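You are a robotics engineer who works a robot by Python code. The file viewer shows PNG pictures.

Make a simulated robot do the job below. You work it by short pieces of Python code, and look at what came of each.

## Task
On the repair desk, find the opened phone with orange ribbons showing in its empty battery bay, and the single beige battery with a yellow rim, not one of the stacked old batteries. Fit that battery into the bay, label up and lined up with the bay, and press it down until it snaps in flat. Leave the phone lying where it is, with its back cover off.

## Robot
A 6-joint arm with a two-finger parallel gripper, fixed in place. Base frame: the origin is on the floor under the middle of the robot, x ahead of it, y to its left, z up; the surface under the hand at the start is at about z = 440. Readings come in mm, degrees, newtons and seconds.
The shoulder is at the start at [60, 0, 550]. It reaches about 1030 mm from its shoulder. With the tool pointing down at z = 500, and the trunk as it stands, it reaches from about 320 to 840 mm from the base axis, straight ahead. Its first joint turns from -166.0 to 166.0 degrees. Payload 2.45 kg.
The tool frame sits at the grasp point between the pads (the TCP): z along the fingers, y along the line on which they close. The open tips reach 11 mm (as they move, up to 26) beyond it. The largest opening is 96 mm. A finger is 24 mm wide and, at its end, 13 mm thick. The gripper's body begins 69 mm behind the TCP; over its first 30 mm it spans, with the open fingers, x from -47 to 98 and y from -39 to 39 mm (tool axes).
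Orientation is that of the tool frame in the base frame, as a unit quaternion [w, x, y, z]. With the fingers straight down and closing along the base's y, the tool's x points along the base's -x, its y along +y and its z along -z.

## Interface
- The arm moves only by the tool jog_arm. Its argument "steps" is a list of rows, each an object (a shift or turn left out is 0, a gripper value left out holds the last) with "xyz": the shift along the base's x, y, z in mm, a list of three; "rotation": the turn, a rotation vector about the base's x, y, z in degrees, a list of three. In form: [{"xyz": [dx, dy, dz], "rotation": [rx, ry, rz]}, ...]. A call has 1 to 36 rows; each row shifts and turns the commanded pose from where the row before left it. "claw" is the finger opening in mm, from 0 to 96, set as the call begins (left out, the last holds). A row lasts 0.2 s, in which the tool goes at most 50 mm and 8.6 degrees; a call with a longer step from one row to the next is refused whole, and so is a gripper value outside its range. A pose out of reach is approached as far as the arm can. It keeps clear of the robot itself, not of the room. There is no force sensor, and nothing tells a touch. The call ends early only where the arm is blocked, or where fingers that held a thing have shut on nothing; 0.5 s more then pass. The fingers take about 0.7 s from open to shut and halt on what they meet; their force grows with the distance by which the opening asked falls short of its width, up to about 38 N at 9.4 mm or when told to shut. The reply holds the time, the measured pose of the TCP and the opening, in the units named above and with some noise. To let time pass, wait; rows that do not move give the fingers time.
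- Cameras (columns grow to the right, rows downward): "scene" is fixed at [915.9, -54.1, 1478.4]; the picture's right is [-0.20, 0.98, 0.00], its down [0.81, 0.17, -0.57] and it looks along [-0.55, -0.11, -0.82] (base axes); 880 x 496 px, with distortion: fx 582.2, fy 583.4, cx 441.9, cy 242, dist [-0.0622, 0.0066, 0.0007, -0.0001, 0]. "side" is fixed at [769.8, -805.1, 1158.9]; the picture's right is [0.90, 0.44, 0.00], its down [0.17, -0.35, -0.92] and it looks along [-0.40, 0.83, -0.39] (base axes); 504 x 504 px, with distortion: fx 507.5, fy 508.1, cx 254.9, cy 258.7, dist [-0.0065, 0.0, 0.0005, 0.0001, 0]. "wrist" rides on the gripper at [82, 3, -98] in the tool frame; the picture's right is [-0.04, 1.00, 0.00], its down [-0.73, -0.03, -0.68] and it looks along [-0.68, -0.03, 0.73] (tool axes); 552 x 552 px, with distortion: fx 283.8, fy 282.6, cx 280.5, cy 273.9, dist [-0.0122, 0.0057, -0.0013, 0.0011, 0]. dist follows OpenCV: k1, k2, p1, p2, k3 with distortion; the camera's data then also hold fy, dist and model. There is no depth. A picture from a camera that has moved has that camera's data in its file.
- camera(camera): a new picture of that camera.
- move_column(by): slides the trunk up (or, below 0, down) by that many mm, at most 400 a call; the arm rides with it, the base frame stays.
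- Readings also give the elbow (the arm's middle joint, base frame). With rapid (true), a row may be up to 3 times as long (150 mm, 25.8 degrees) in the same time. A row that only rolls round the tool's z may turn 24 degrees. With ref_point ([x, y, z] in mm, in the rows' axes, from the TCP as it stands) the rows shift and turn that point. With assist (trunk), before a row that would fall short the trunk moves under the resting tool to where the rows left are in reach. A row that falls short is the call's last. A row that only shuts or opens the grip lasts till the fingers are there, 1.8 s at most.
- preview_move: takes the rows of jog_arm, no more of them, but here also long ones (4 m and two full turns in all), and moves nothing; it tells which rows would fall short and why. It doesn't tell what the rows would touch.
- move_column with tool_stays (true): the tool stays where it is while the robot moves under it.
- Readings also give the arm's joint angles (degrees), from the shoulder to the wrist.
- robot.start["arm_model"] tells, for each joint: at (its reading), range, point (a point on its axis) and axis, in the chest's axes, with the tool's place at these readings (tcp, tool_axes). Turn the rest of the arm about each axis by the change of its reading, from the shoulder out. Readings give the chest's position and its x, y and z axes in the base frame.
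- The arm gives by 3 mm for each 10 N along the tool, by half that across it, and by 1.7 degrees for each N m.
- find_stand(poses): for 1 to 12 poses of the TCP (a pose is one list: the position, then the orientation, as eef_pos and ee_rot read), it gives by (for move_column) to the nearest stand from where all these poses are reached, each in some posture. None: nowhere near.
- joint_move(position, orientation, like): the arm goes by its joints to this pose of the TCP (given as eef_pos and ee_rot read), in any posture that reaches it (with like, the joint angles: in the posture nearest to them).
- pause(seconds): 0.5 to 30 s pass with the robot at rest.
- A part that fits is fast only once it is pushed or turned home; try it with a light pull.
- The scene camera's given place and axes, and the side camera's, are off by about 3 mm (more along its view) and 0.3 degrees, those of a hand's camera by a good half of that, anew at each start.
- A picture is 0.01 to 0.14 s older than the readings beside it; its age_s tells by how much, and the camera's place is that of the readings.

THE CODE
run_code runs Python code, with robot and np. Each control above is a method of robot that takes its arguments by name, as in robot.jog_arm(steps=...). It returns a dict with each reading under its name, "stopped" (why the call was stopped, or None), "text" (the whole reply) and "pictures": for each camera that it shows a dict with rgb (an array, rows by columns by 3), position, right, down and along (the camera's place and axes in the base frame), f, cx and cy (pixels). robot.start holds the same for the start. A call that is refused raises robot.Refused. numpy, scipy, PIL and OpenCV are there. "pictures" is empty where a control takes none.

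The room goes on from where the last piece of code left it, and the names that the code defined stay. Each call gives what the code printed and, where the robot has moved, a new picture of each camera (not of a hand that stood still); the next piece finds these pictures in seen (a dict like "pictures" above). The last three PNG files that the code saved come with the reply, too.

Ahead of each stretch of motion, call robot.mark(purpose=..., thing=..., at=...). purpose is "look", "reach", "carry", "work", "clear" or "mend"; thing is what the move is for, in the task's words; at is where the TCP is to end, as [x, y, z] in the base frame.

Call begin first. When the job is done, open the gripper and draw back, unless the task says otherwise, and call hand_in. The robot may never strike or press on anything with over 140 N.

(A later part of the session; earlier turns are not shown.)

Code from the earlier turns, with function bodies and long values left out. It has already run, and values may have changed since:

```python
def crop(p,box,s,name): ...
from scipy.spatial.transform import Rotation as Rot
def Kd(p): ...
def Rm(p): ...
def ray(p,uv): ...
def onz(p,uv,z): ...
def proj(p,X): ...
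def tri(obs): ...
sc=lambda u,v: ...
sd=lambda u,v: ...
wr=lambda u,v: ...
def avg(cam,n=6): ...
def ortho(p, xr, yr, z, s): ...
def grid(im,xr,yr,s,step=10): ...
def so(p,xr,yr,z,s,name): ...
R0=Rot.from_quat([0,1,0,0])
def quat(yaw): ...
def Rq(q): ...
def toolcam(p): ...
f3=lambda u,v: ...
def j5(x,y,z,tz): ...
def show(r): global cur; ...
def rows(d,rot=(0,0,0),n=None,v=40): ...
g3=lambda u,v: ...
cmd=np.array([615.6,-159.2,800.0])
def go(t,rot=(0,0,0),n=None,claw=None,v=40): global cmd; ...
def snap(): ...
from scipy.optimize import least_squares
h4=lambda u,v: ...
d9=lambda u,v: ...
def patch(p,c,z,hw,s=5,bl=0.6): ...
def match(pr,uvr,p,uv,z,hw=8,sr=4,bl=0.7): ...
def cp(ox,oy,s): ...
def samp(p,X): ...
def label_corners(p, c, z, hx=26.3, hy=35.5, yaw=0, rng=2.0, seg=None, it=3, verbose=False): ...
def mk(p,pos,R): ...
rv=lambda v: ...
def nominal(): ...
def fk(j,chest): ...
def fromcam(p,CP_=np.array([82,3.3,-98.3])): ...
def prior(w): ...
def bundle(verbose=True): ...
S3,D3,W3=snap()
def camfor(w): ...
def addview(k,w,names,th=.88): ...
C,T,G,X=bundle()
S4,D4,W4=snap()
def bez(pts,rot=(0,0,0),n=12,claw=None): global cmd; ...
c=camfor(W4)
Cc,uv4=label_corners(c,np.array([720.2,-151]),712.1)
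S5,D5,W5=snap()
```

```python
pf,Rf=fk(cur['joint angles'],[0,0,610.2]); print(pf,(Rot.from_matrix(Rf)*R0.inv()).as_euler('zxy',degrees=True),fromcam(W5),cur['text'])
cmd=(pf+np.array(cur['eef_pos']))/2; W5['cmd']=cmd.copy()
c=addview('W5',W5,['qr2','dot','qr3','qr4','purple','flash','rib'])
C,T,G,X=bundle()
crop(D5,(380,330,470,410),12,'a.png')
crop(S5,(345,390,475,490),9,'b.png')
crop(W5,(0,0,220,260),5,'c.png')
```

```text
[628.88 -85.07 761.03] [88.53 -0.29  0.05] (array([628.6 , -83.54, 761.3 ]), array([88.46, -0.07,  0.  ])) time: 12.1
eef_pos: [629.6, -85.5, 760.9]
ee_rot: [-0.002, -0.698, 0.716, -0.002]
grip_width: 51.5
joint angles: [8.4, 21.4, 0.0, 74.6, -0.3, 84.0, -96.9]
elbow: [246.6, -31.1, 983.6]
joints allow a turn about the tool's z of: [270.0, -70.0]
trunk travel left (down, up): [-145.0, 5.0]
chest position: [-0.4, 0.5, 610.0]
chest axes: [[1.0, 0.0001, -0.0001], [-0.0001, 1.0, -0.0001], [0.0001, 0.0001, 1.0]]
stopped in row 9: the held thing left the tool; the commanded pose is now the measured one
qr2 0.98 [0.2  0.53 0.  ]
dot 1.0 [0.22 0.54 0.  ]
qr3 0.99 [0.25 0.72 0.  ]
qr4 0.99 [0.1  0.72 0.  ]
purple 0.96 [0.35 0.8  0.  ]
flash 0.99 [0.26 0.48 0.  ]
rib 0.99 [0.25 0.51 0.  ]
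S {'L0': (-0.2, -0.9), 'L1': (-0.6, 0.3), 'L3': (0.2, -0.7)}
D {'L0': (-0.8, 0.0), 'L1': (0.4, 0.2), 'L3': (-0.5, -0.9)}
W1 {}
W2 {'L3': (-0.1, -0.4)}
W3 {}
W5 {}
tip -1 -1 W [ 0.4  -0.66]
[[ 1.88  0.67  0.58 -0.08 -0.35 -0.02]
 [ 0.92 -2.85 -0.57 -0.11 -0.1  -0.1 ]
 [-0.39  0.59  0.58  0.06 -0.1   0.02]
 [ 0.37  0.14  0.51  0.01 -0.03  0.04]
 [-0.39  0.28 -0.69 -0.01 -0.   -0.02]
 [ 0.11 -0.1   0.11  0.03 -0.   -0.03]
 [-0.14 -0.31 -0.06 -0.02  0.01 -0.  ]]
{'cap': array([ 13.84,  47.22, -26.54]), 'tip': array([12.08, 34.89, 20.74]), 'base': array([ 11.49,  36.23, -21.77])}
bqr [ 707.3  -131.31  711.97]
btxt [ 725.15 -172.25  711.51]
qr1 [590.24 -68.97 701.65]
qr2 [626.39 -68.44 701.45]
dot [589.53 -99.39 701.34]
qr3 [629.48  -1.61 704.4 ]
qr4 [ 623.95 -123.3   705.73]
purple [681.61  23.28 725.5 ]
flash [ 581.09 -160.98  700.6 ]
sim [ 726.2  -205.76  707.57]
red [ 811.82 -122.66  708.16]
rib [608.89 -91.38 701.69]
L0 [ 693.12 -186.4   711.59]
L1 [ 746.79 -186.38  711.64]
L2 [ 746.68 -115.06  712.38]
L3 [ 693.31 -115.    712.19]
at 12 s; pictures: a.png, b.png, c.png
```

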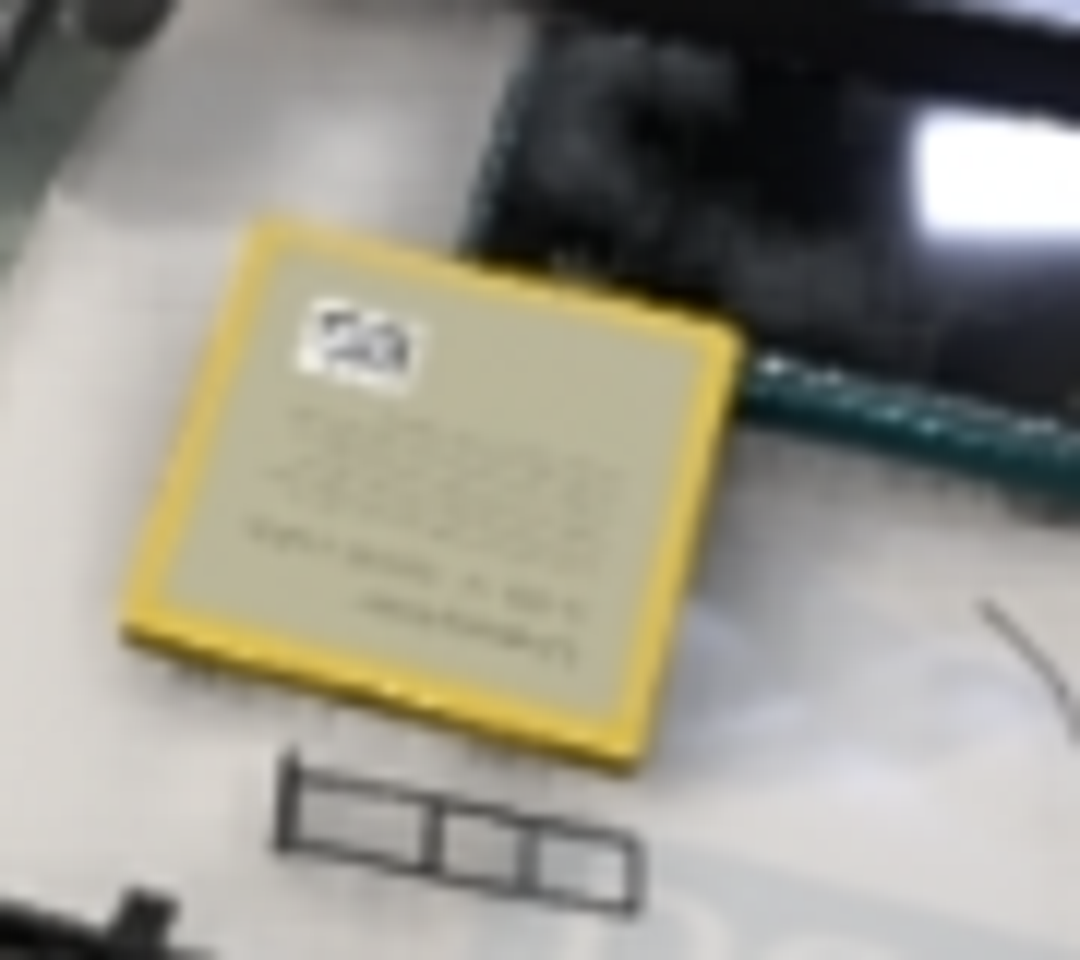

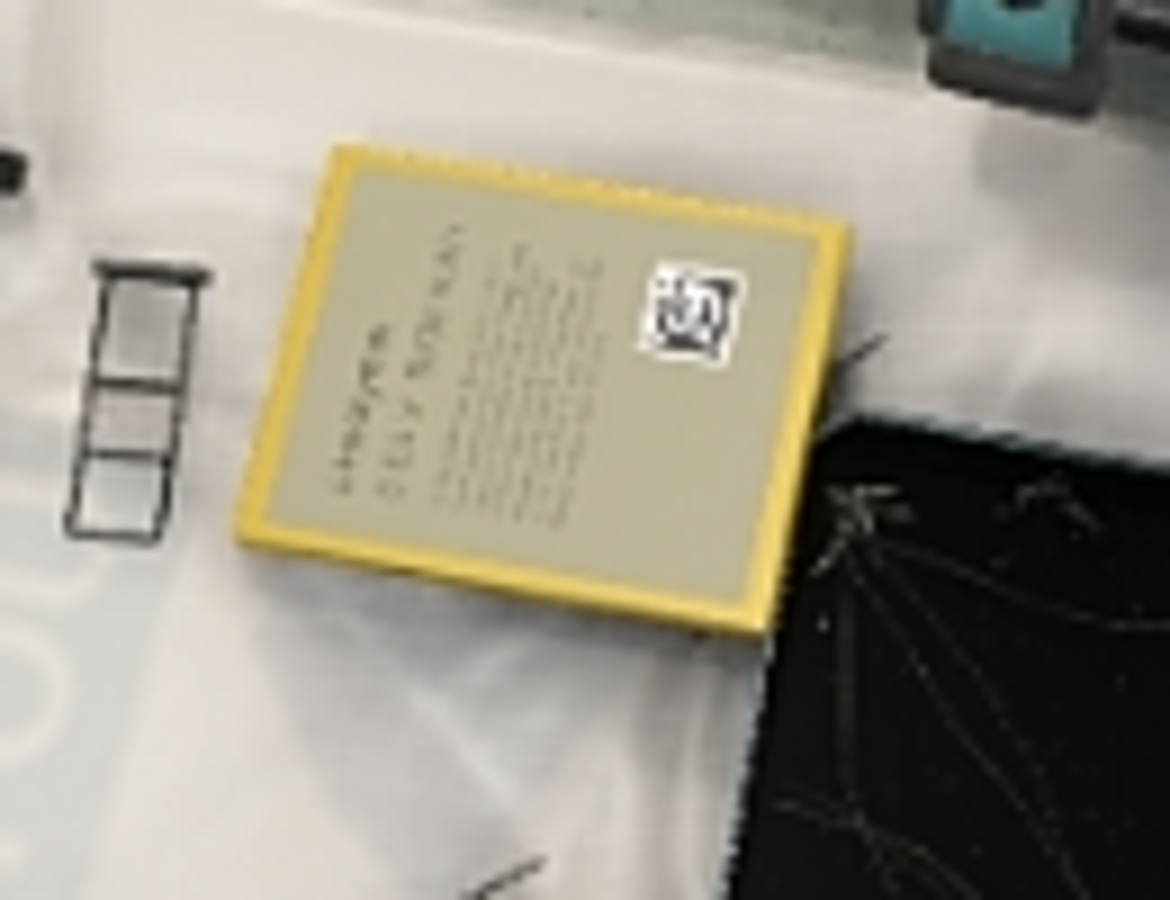

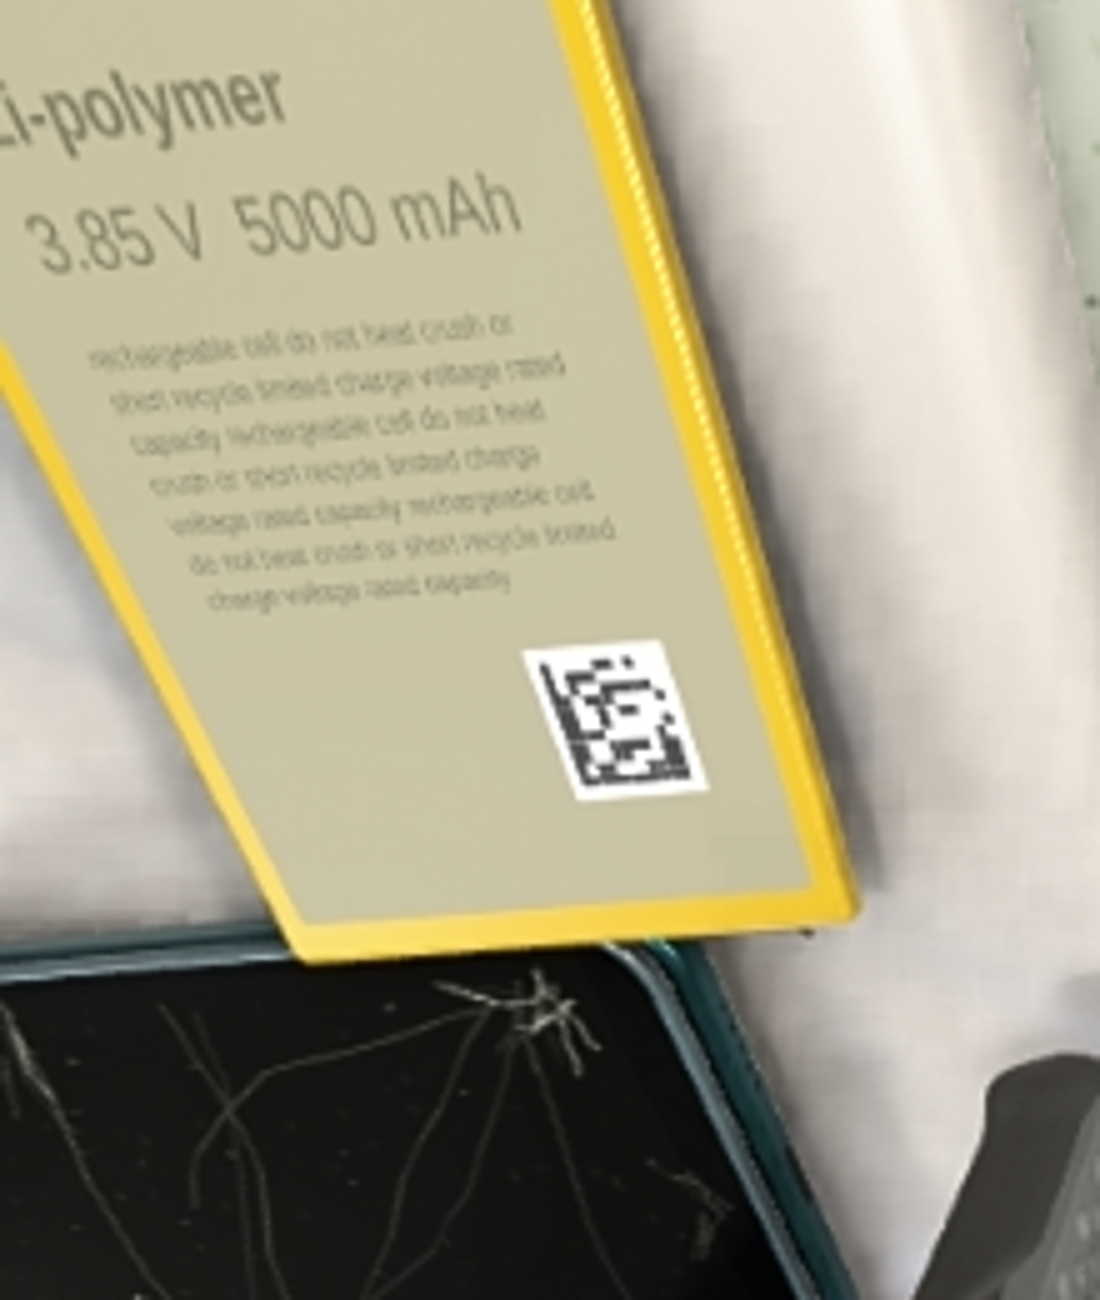

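```python
BC=np.array([719.97,-150.7,711.95])
LB=np.array([[-26.75,-35.7,0],[26.75,-35.7,0],[26.75,35.7,0],[-26.75,35.7,0]])
QR=np.array([onz(C['W3'],h4(*u),711.95)-BC for u in [(654,659),(753,656),(747,729),(656,732)]]); print(QR)
e_=cp(380,330,12);f_=cp(345,390,9);w_=cp(0,0,5)
S5c=dict(C['S'],rgb=S5['rgb'],rgbf=S5['rgbf']);D5c=dict(C['D'],rgb=D5['rgb'],rgbf=D5['rgbf'])
ob=[(S5c,LB[0],f_(358,173)),(S5c,LB[1],f_(268,524)),(S5c,LB[2],f_(741,603)),(S5c,LB[3],f_(820,240)),(D5c,LB[0],e_(163,598)),(D5c,LB[1],e_(615,722)),(D5c,LB[2],e_(702,345)),(D5c,LB[3],e_(280,243)),
(C['W5'],LB[2],w_(305,924)),(C['W5'],LB[3],w_(813,888))]+[(C['W5'],q,w_(*u)) for q,u in zip(QR,[(522,651),(659,640),(709,789),(579,801)])]
s=least_squares(lambda x:np.concatenate([proj(c,x[:3]+rv(x[3:])@q)[0]-u for c,q,u in ob]),[710,-145,716,6,0,0]); print(s.x,s.fun)
bp=s.x[:3];bR=rv(s.x[3:])
def inframe(c,p,R): return mk(c,R.T@(c['position']-p),R.T@Rm(c))
cb=inframe(C['W5'],bp,bR)
for u in [(609,0),(770,600),(860,900),(585,0),(752,600)]:
    o,v=ray(cb,w_(*u)); print([o+v*(x-o[0])/v[0] for x in (-29.7,)])
so(cb,(-45,45),(-50,50),0,10,'a.png')
# cracked phone height, small wire on the sheet
print(tri([(C['W5'],w_(541,1007)),(C['W3'],h4(606,885)),(C['W2'],h4(586,763))]))
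print(tri([(C['W5'],w_(810,936)),(C['W3'],h4(776,821)),(C['W2'],h4(737,710))]))
print(tri([(C['W1'],g3(120,385)),(C['W3'],h4(56,545)),(C['W2'],h4(92,443))]))
crop(W4,(195,195,255,275),14,'b.png');crop(W4,(315,190,375,270),14,'c.png')
```

```text
[[ -6.45  12.88   0.  ]
 [-19.56  12.88   0.  ]
 [-19.36  26.04   0.  ]
 [ -6.59  26.12   0.  ]]
[ 713.47 -146.38  716.51    7.27   -0.17    0.4 ] [-0.32 -0.71 -0.47 -0.01  0.39  0.42  0.04 -0.09 -0.59  0.46  0.5   0.17
  0.75 -0.28 -0.32 -0.26  0.02 -0.06 -0.11 -0.48 -0.03  0.15  0.12  0.02
 -0.29  0.32  0.37  0.1 ]
[array([-29.7 , -30.  ,  -4.97])]
[array([-29.7 ,  10.66,  -2.63])]
[array([-29.7,  38.4,  -3.5])]
[array([-29.7 , -29.27,  -0.53])]
[array([-29.7 ,  10.22,   1.3 ])]
(array([721.27, -99.33, 718.88]), [array([ 0.4, -0.6]), array([0.3, 0.3]), array([-0.5,  0.2])])
(array([ 694.65, -100.29,  707.47]), [array([ 0.3, -0.5]), array([-0.2,  0.3]), array([-0.1,  0.1])])
(array([ 789.48, -155.92,  707.73]), [array([ 0.1, -0.2]), array([-0.4,  0.2]), array([0.3, 0.1])])
at 12 s; pictures: a.png, b.png, c.png
```

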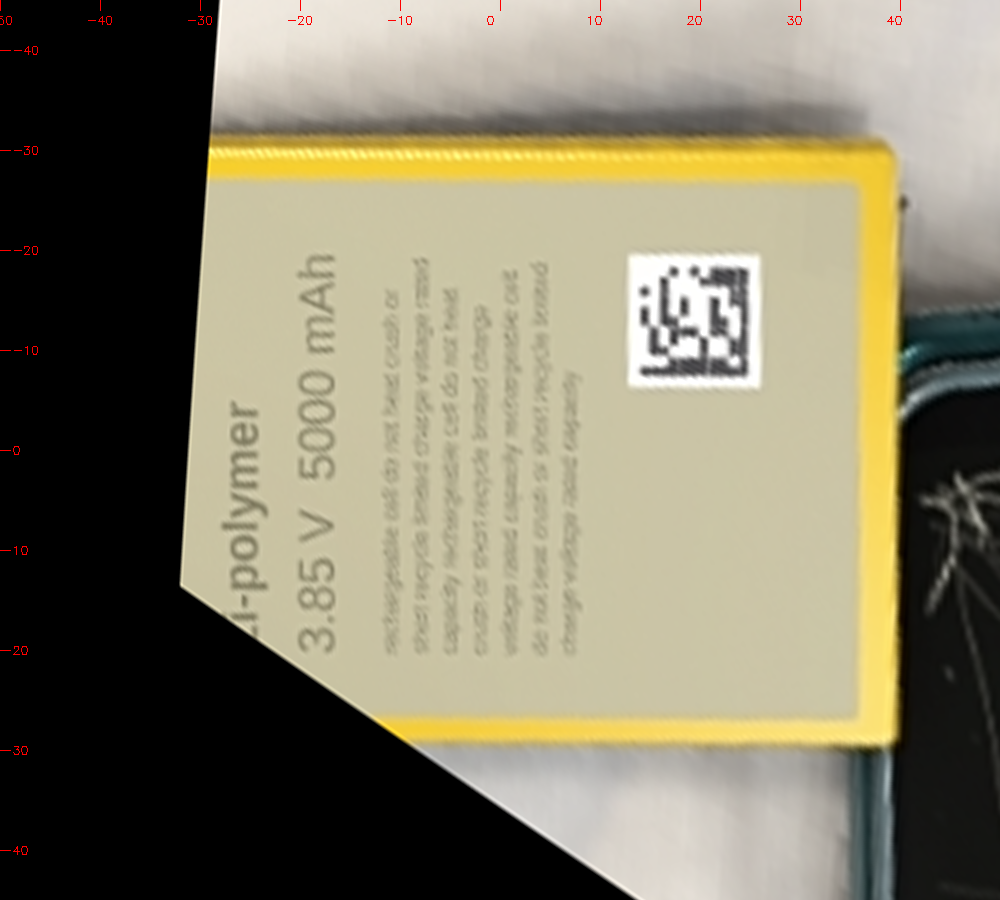

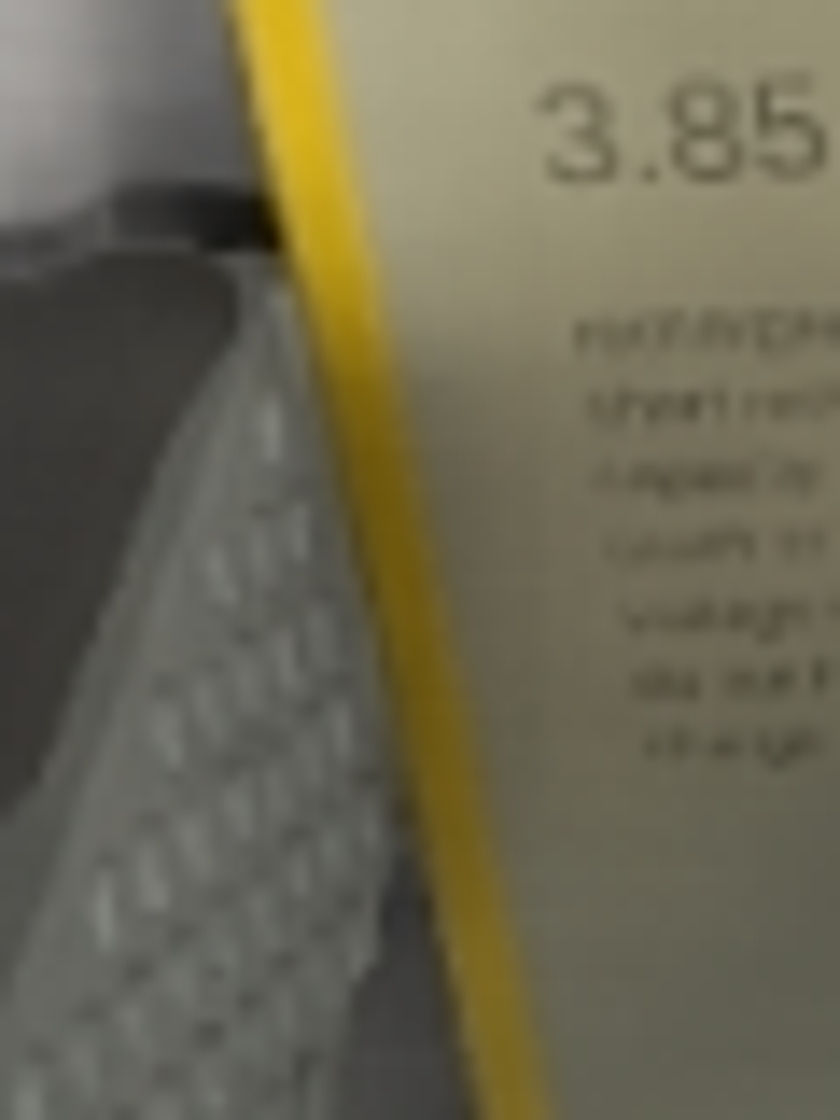

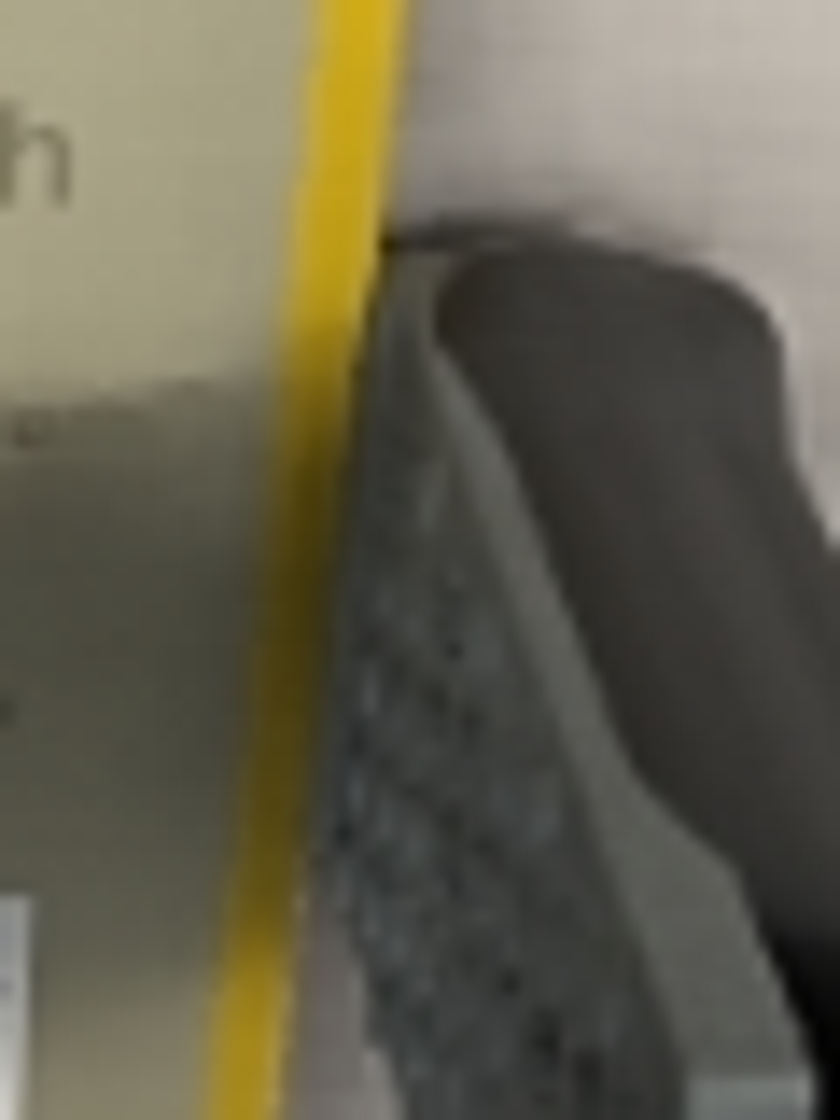

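```python
cmd=T['W5'][0].copy()
Rg=bR@rv([0,0,90])@R0.as_matrix()
rot=Rot.from_matrix(Rg@T['W5'][1].T).as_rotvec(degrees=True)
tg=bp+bR@[0,0,18.0]+[-.2,0,.1]; print(rot,tg)
robot.mark(purpose='mend',thing='beige battery that slipped',at=[float(a) for a in tg])
bez([[690,-135,772],list(tg+bR@[0,0,34]),list(tg)],rot=rot,n=11,claw=69)
S6,D6,W6=snap()
def batt_in_tool(w,z0=18,x0=None):
    ct=dict(C['W'],rgb=w['rgb'],rgbf=w['rgbf'])
    Rb=(rv([0,0,90])@R0.as_matrix()).T
    cl=inframe(ct,np.zeros(3),Rb)   # frame at the TCP with axes like the base's when yaw=90
    x=np.array([0,0,-z0,0,0,0.]) if x0 is None else np.array(x0,float)
    for _ in range(2):
        Cc,uv=label_corners(inframe(cl,x[:3],rv(x[3:])),np.zeros(2),0,hx=26.75,hy=35.7)
        s=least_squares(lambda x:(proj(cl,x[:3]+LB@rv(x[3:]).T)-uv).ravel(),x); x=s.x
    return x,abs(s.fun).max().round(2)
print('W3',batt_in_tool(W3,20.3),'W4',batt_in_tool(W4,20),'W6',batt_in_tool(W6,18))
crop(W6,(160,110,400,350),5,'a.png')
crop(D6,(370,300,470,420),9,'b.png')
```

```text
[ 7.59 -0.31  1.86] [ 713.22 -148.66  734.47]
t 14.6 pos [712.0, -149.7, 735.5] eul [90.16  7.05 -0.07] grip 69.4 stop None j [15.1, 39.0, 0.0, 50.0, 6.8, 92.7, -105.1] [-0.4, 0.5, 610.0]
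W3 (array([ -0.36,  -0.03, -20.06,  -0.01,   0.24,   0.05]), np.float64(0.03)) W4 (array([  0.03,  -0.01, -19.71,  -0.24,  -0.49,   0.14]), np.float64(0.04)) W6 (array([ -0.13,   0.24, -17.86,   0.37,  -0.07,   0.03]), np.float64(0.09))
at 15 s; pictures: scene, wrist, side, a.png, b.png
```

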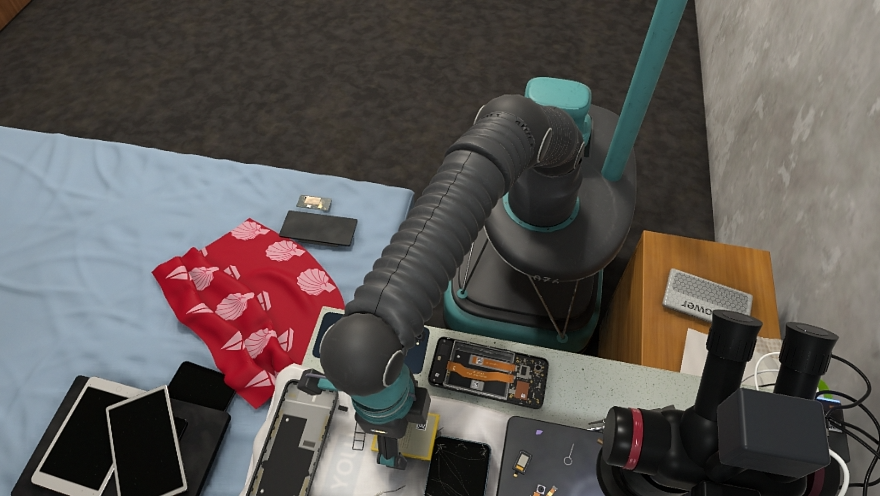

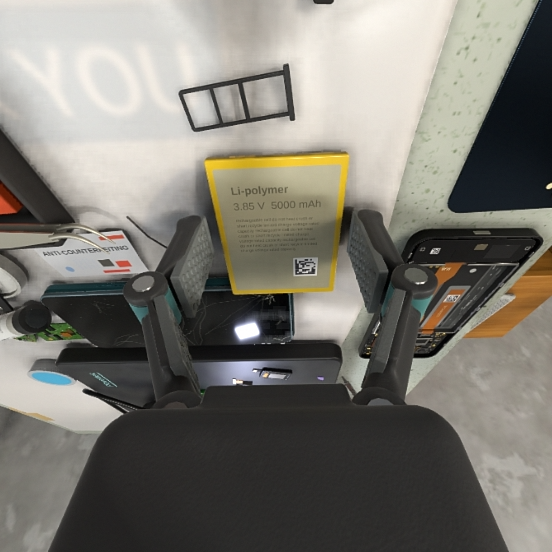

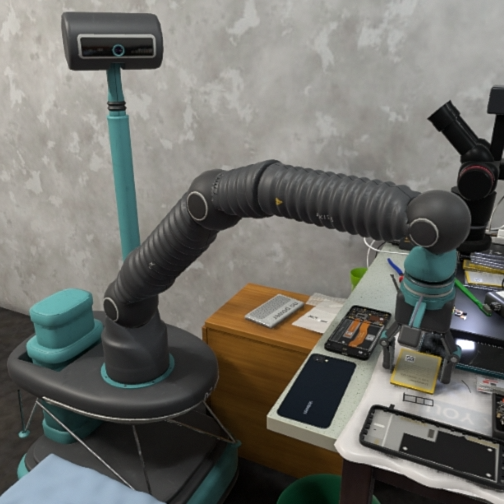

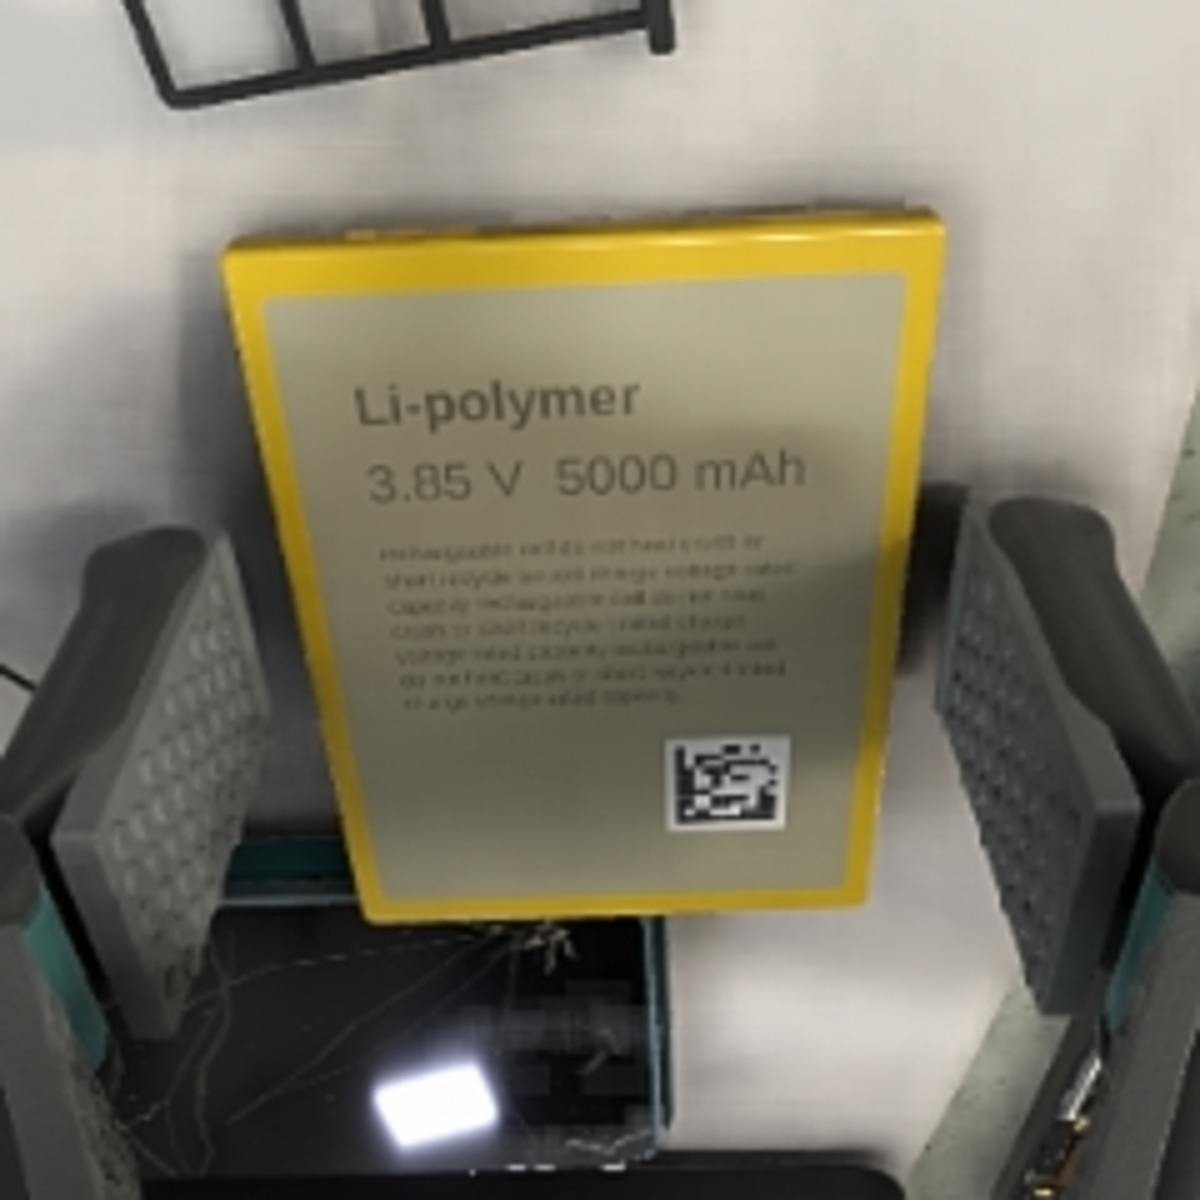

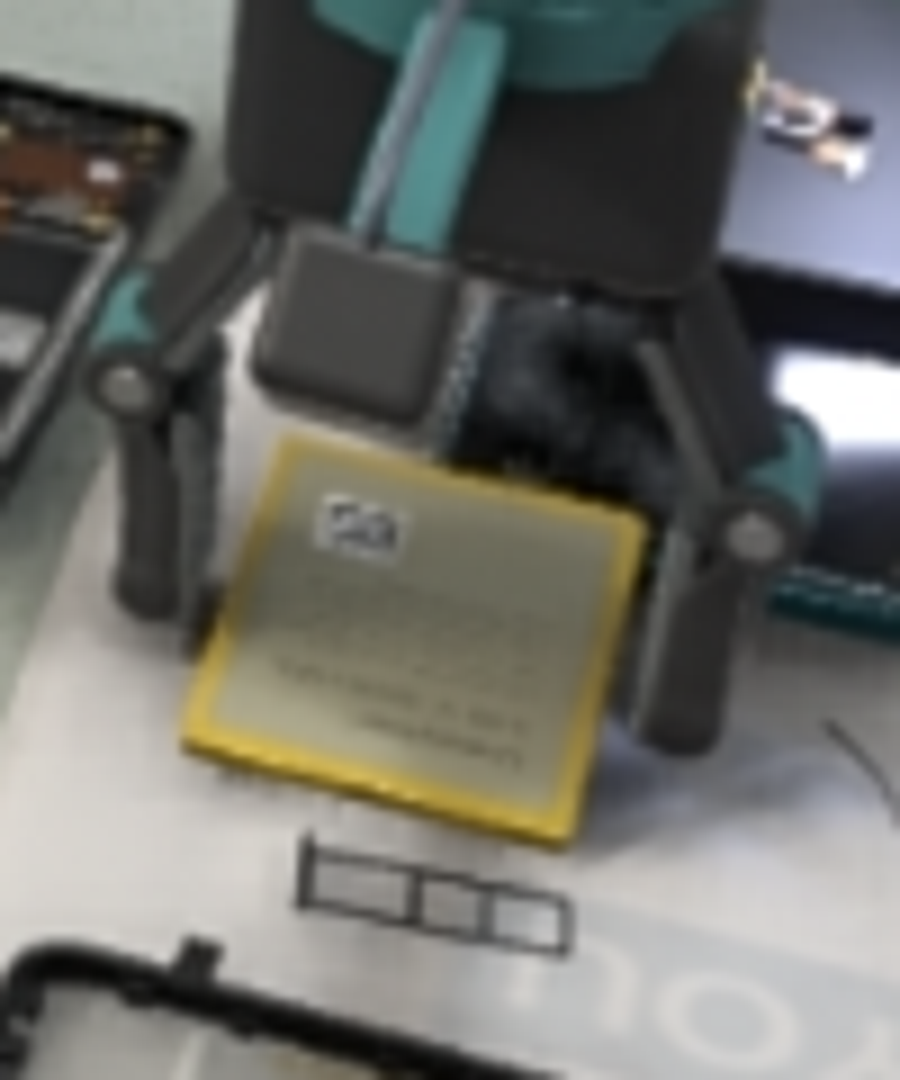

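```python
show(robot.jog_arm(steps=[{'xyz':[0,0,0]}],claw=54))
S7,D7,W7=snap()
print(batt_in_tool(W7,18))
crop(W7,(180,130,380,330),6,'a.png')
crop(D7,(370,300,470,420),9,'b.png')
so(C['W5'],(560,650),(-125,-10),705.6,10,'c.png')
```

```text
t 15.3 pos [712.2, -149.6, 735.2] eul [90.16  7.05 -0.07] grip 59.8 stop None j [15.1, 39.1, 0.0, 50.0, 6.8, 92.8, -105.1] [-0.4, 0.5, 610.0]
(array([  0.02,   0.17, -17.45,   0.09,  -0.49,   0.07]), np.float64(0.07))
at 15 s; pictures: scene, wrist, side, a.png, b.png, c.png
```

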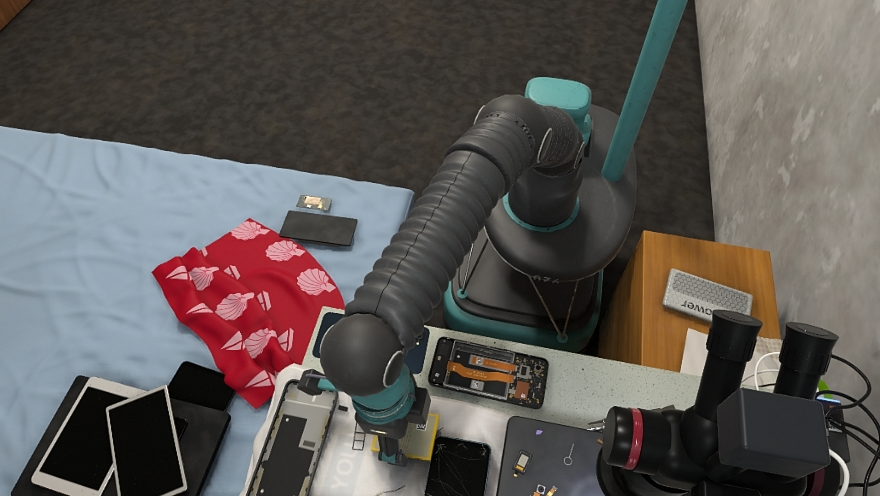

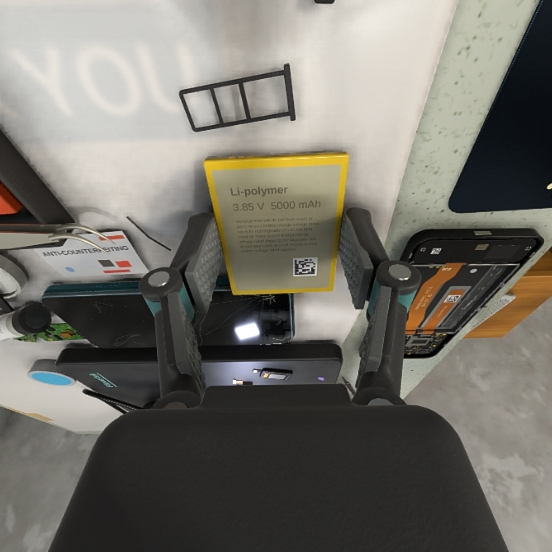

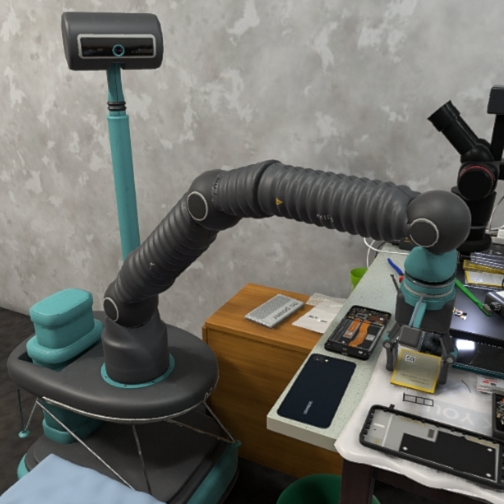

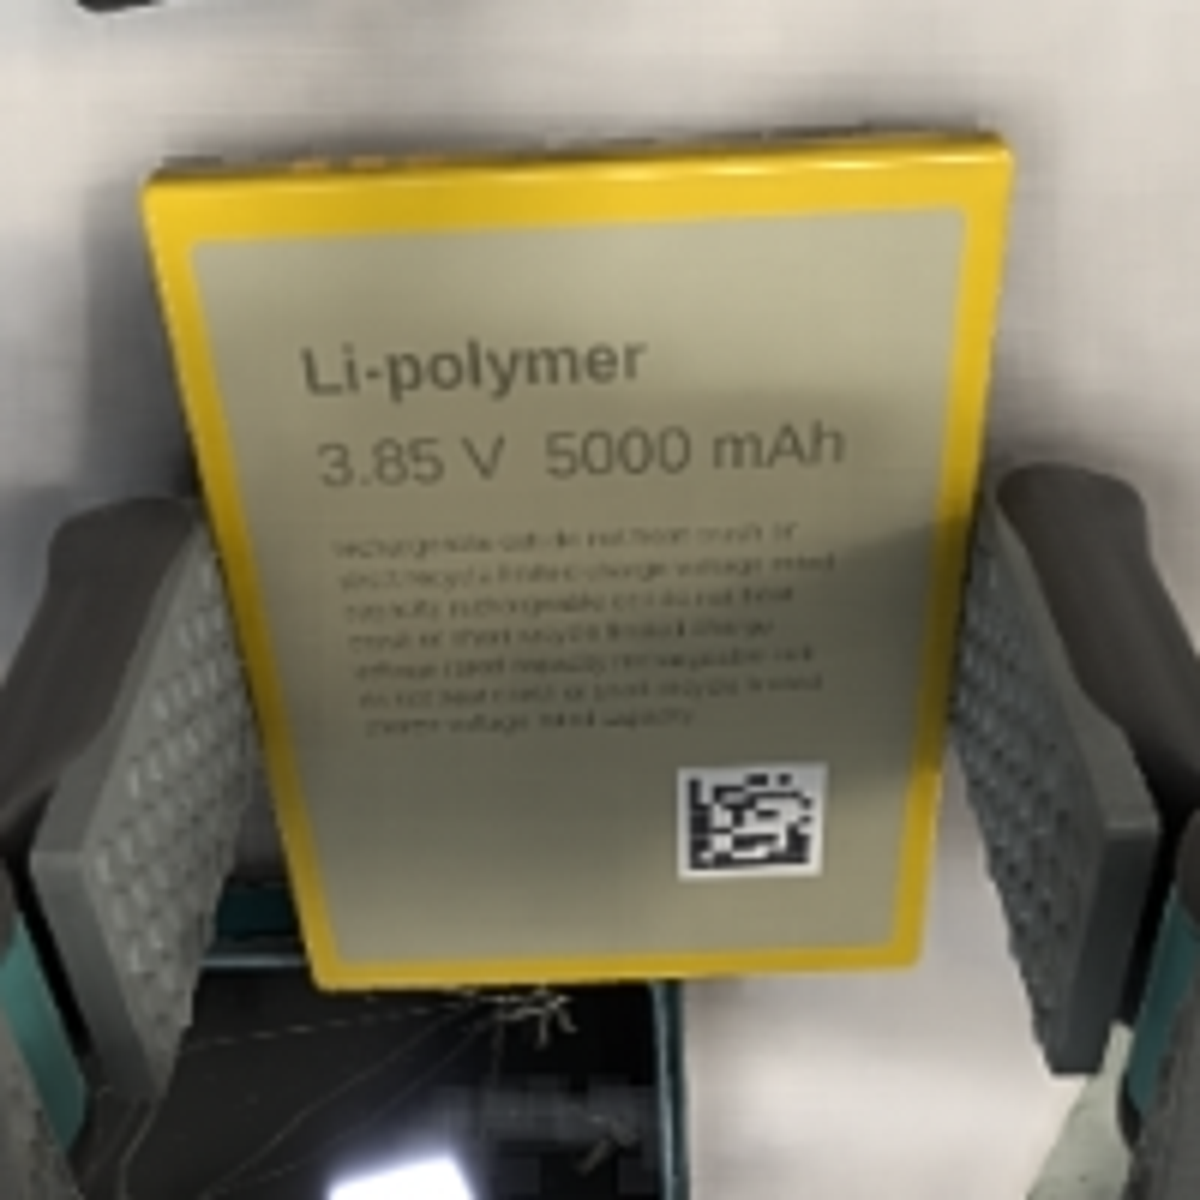

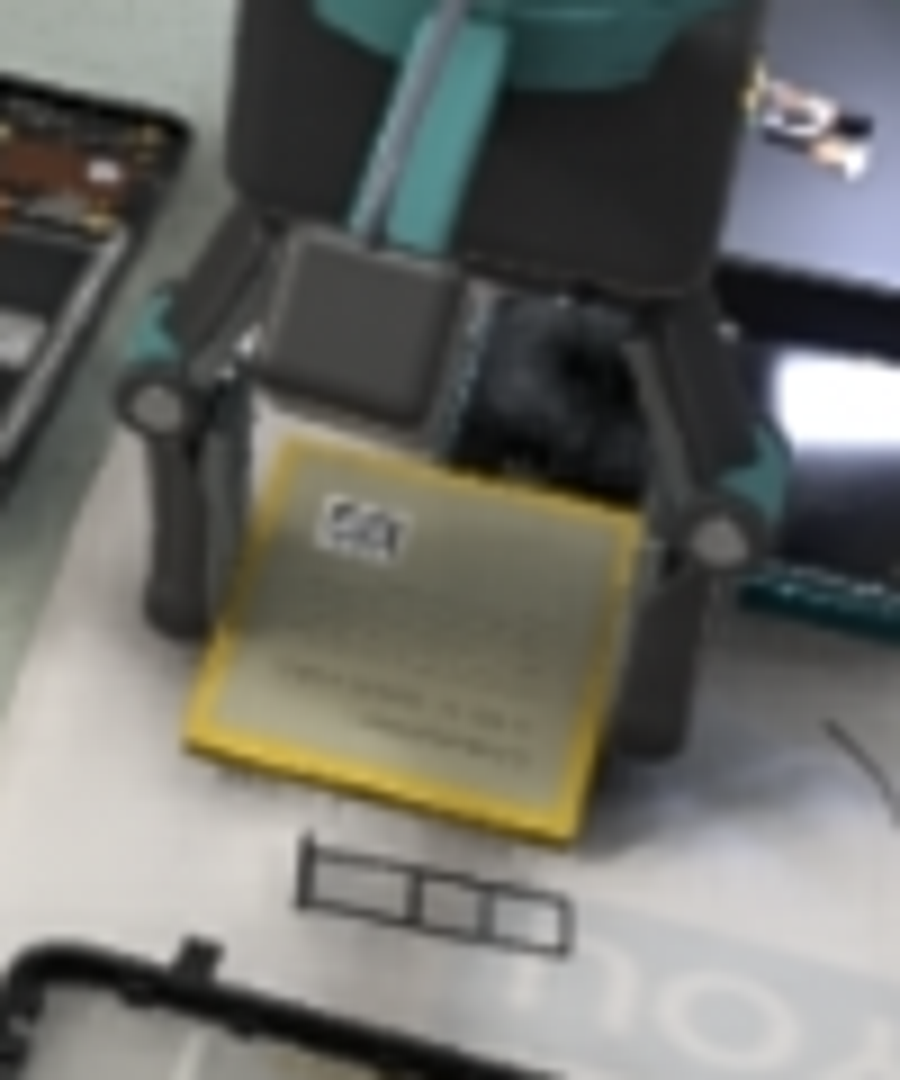

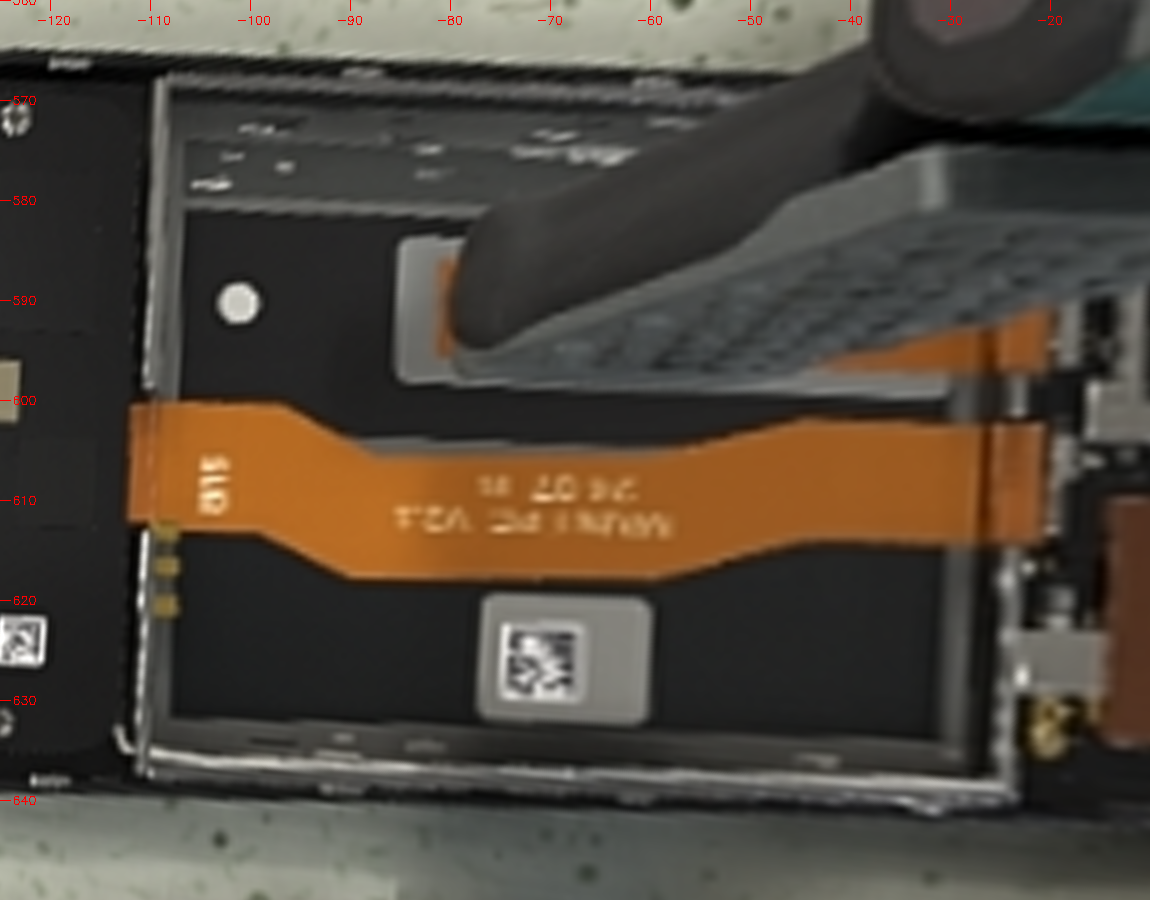

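```python
robot.mark(purpose='carry',thing='beige battery to the phone\'s battery bay',at=[603.3,-66.7,729.3])
r=go(cmd+[0,-1,20],n=5)
w=avg('wrist',1); b,e=batt_in_tool(w,17.5); print(b,e)
if r['stopped'] is None and r['grip_width']>58 and abs(b[2]+17.45)<.7 and abs(b[3])<2:
    Rn=prior(W7)[1]; Rg=rv([0,0,88.4])@R0.as_matrix()
    rot=Rot.from_matrix(Rg@Rn.T).as_rotvec(degrees=True); print(rot)
    bez([[670,-130,760],[603.5,-66.5,760],[603.5,-66.5,736]],rot=rot,n=12)
S8,D8,W8=snap()
print(batt_in_tool(W8,17.5))
crop(W8,(160,100,400,360),5,'a.png')
crop(D8,(310,280,410,380),9,'b.png')
crop(S8,(420,320,560,420),8,'c.png')
```

```text
t 16.7 pos [713.5, -149.8, 754.8] eul [90.16  7.05 -0.07] grip 59.8 stop None j [15.1, 39.7, 0.0, 45.9, 6.8, 96.2, -104.7] [-0.4, 0.5, 610.0]
[  0.01   0.17 -17.46   0.09  -0.51   0.07] 0.06
[-7.06  0.08 -1.8 ]
t 19.3 pos [602.3, -66.4, 736.0] eul [88.54  0.41  0.08] grip 59.8 stop None j [7.1, 17.4, 0.0, 84.1, 0.4, 78.6, -95.8] [-0.4, 0.5, 610.0]
(array([  0.01,   0.14, -17.45,   0.06,  -0.42,   0.09]), np.float64(0.1))
at 19 s; pictures: scene, wrist, side, a.png, b.png, c.png
```

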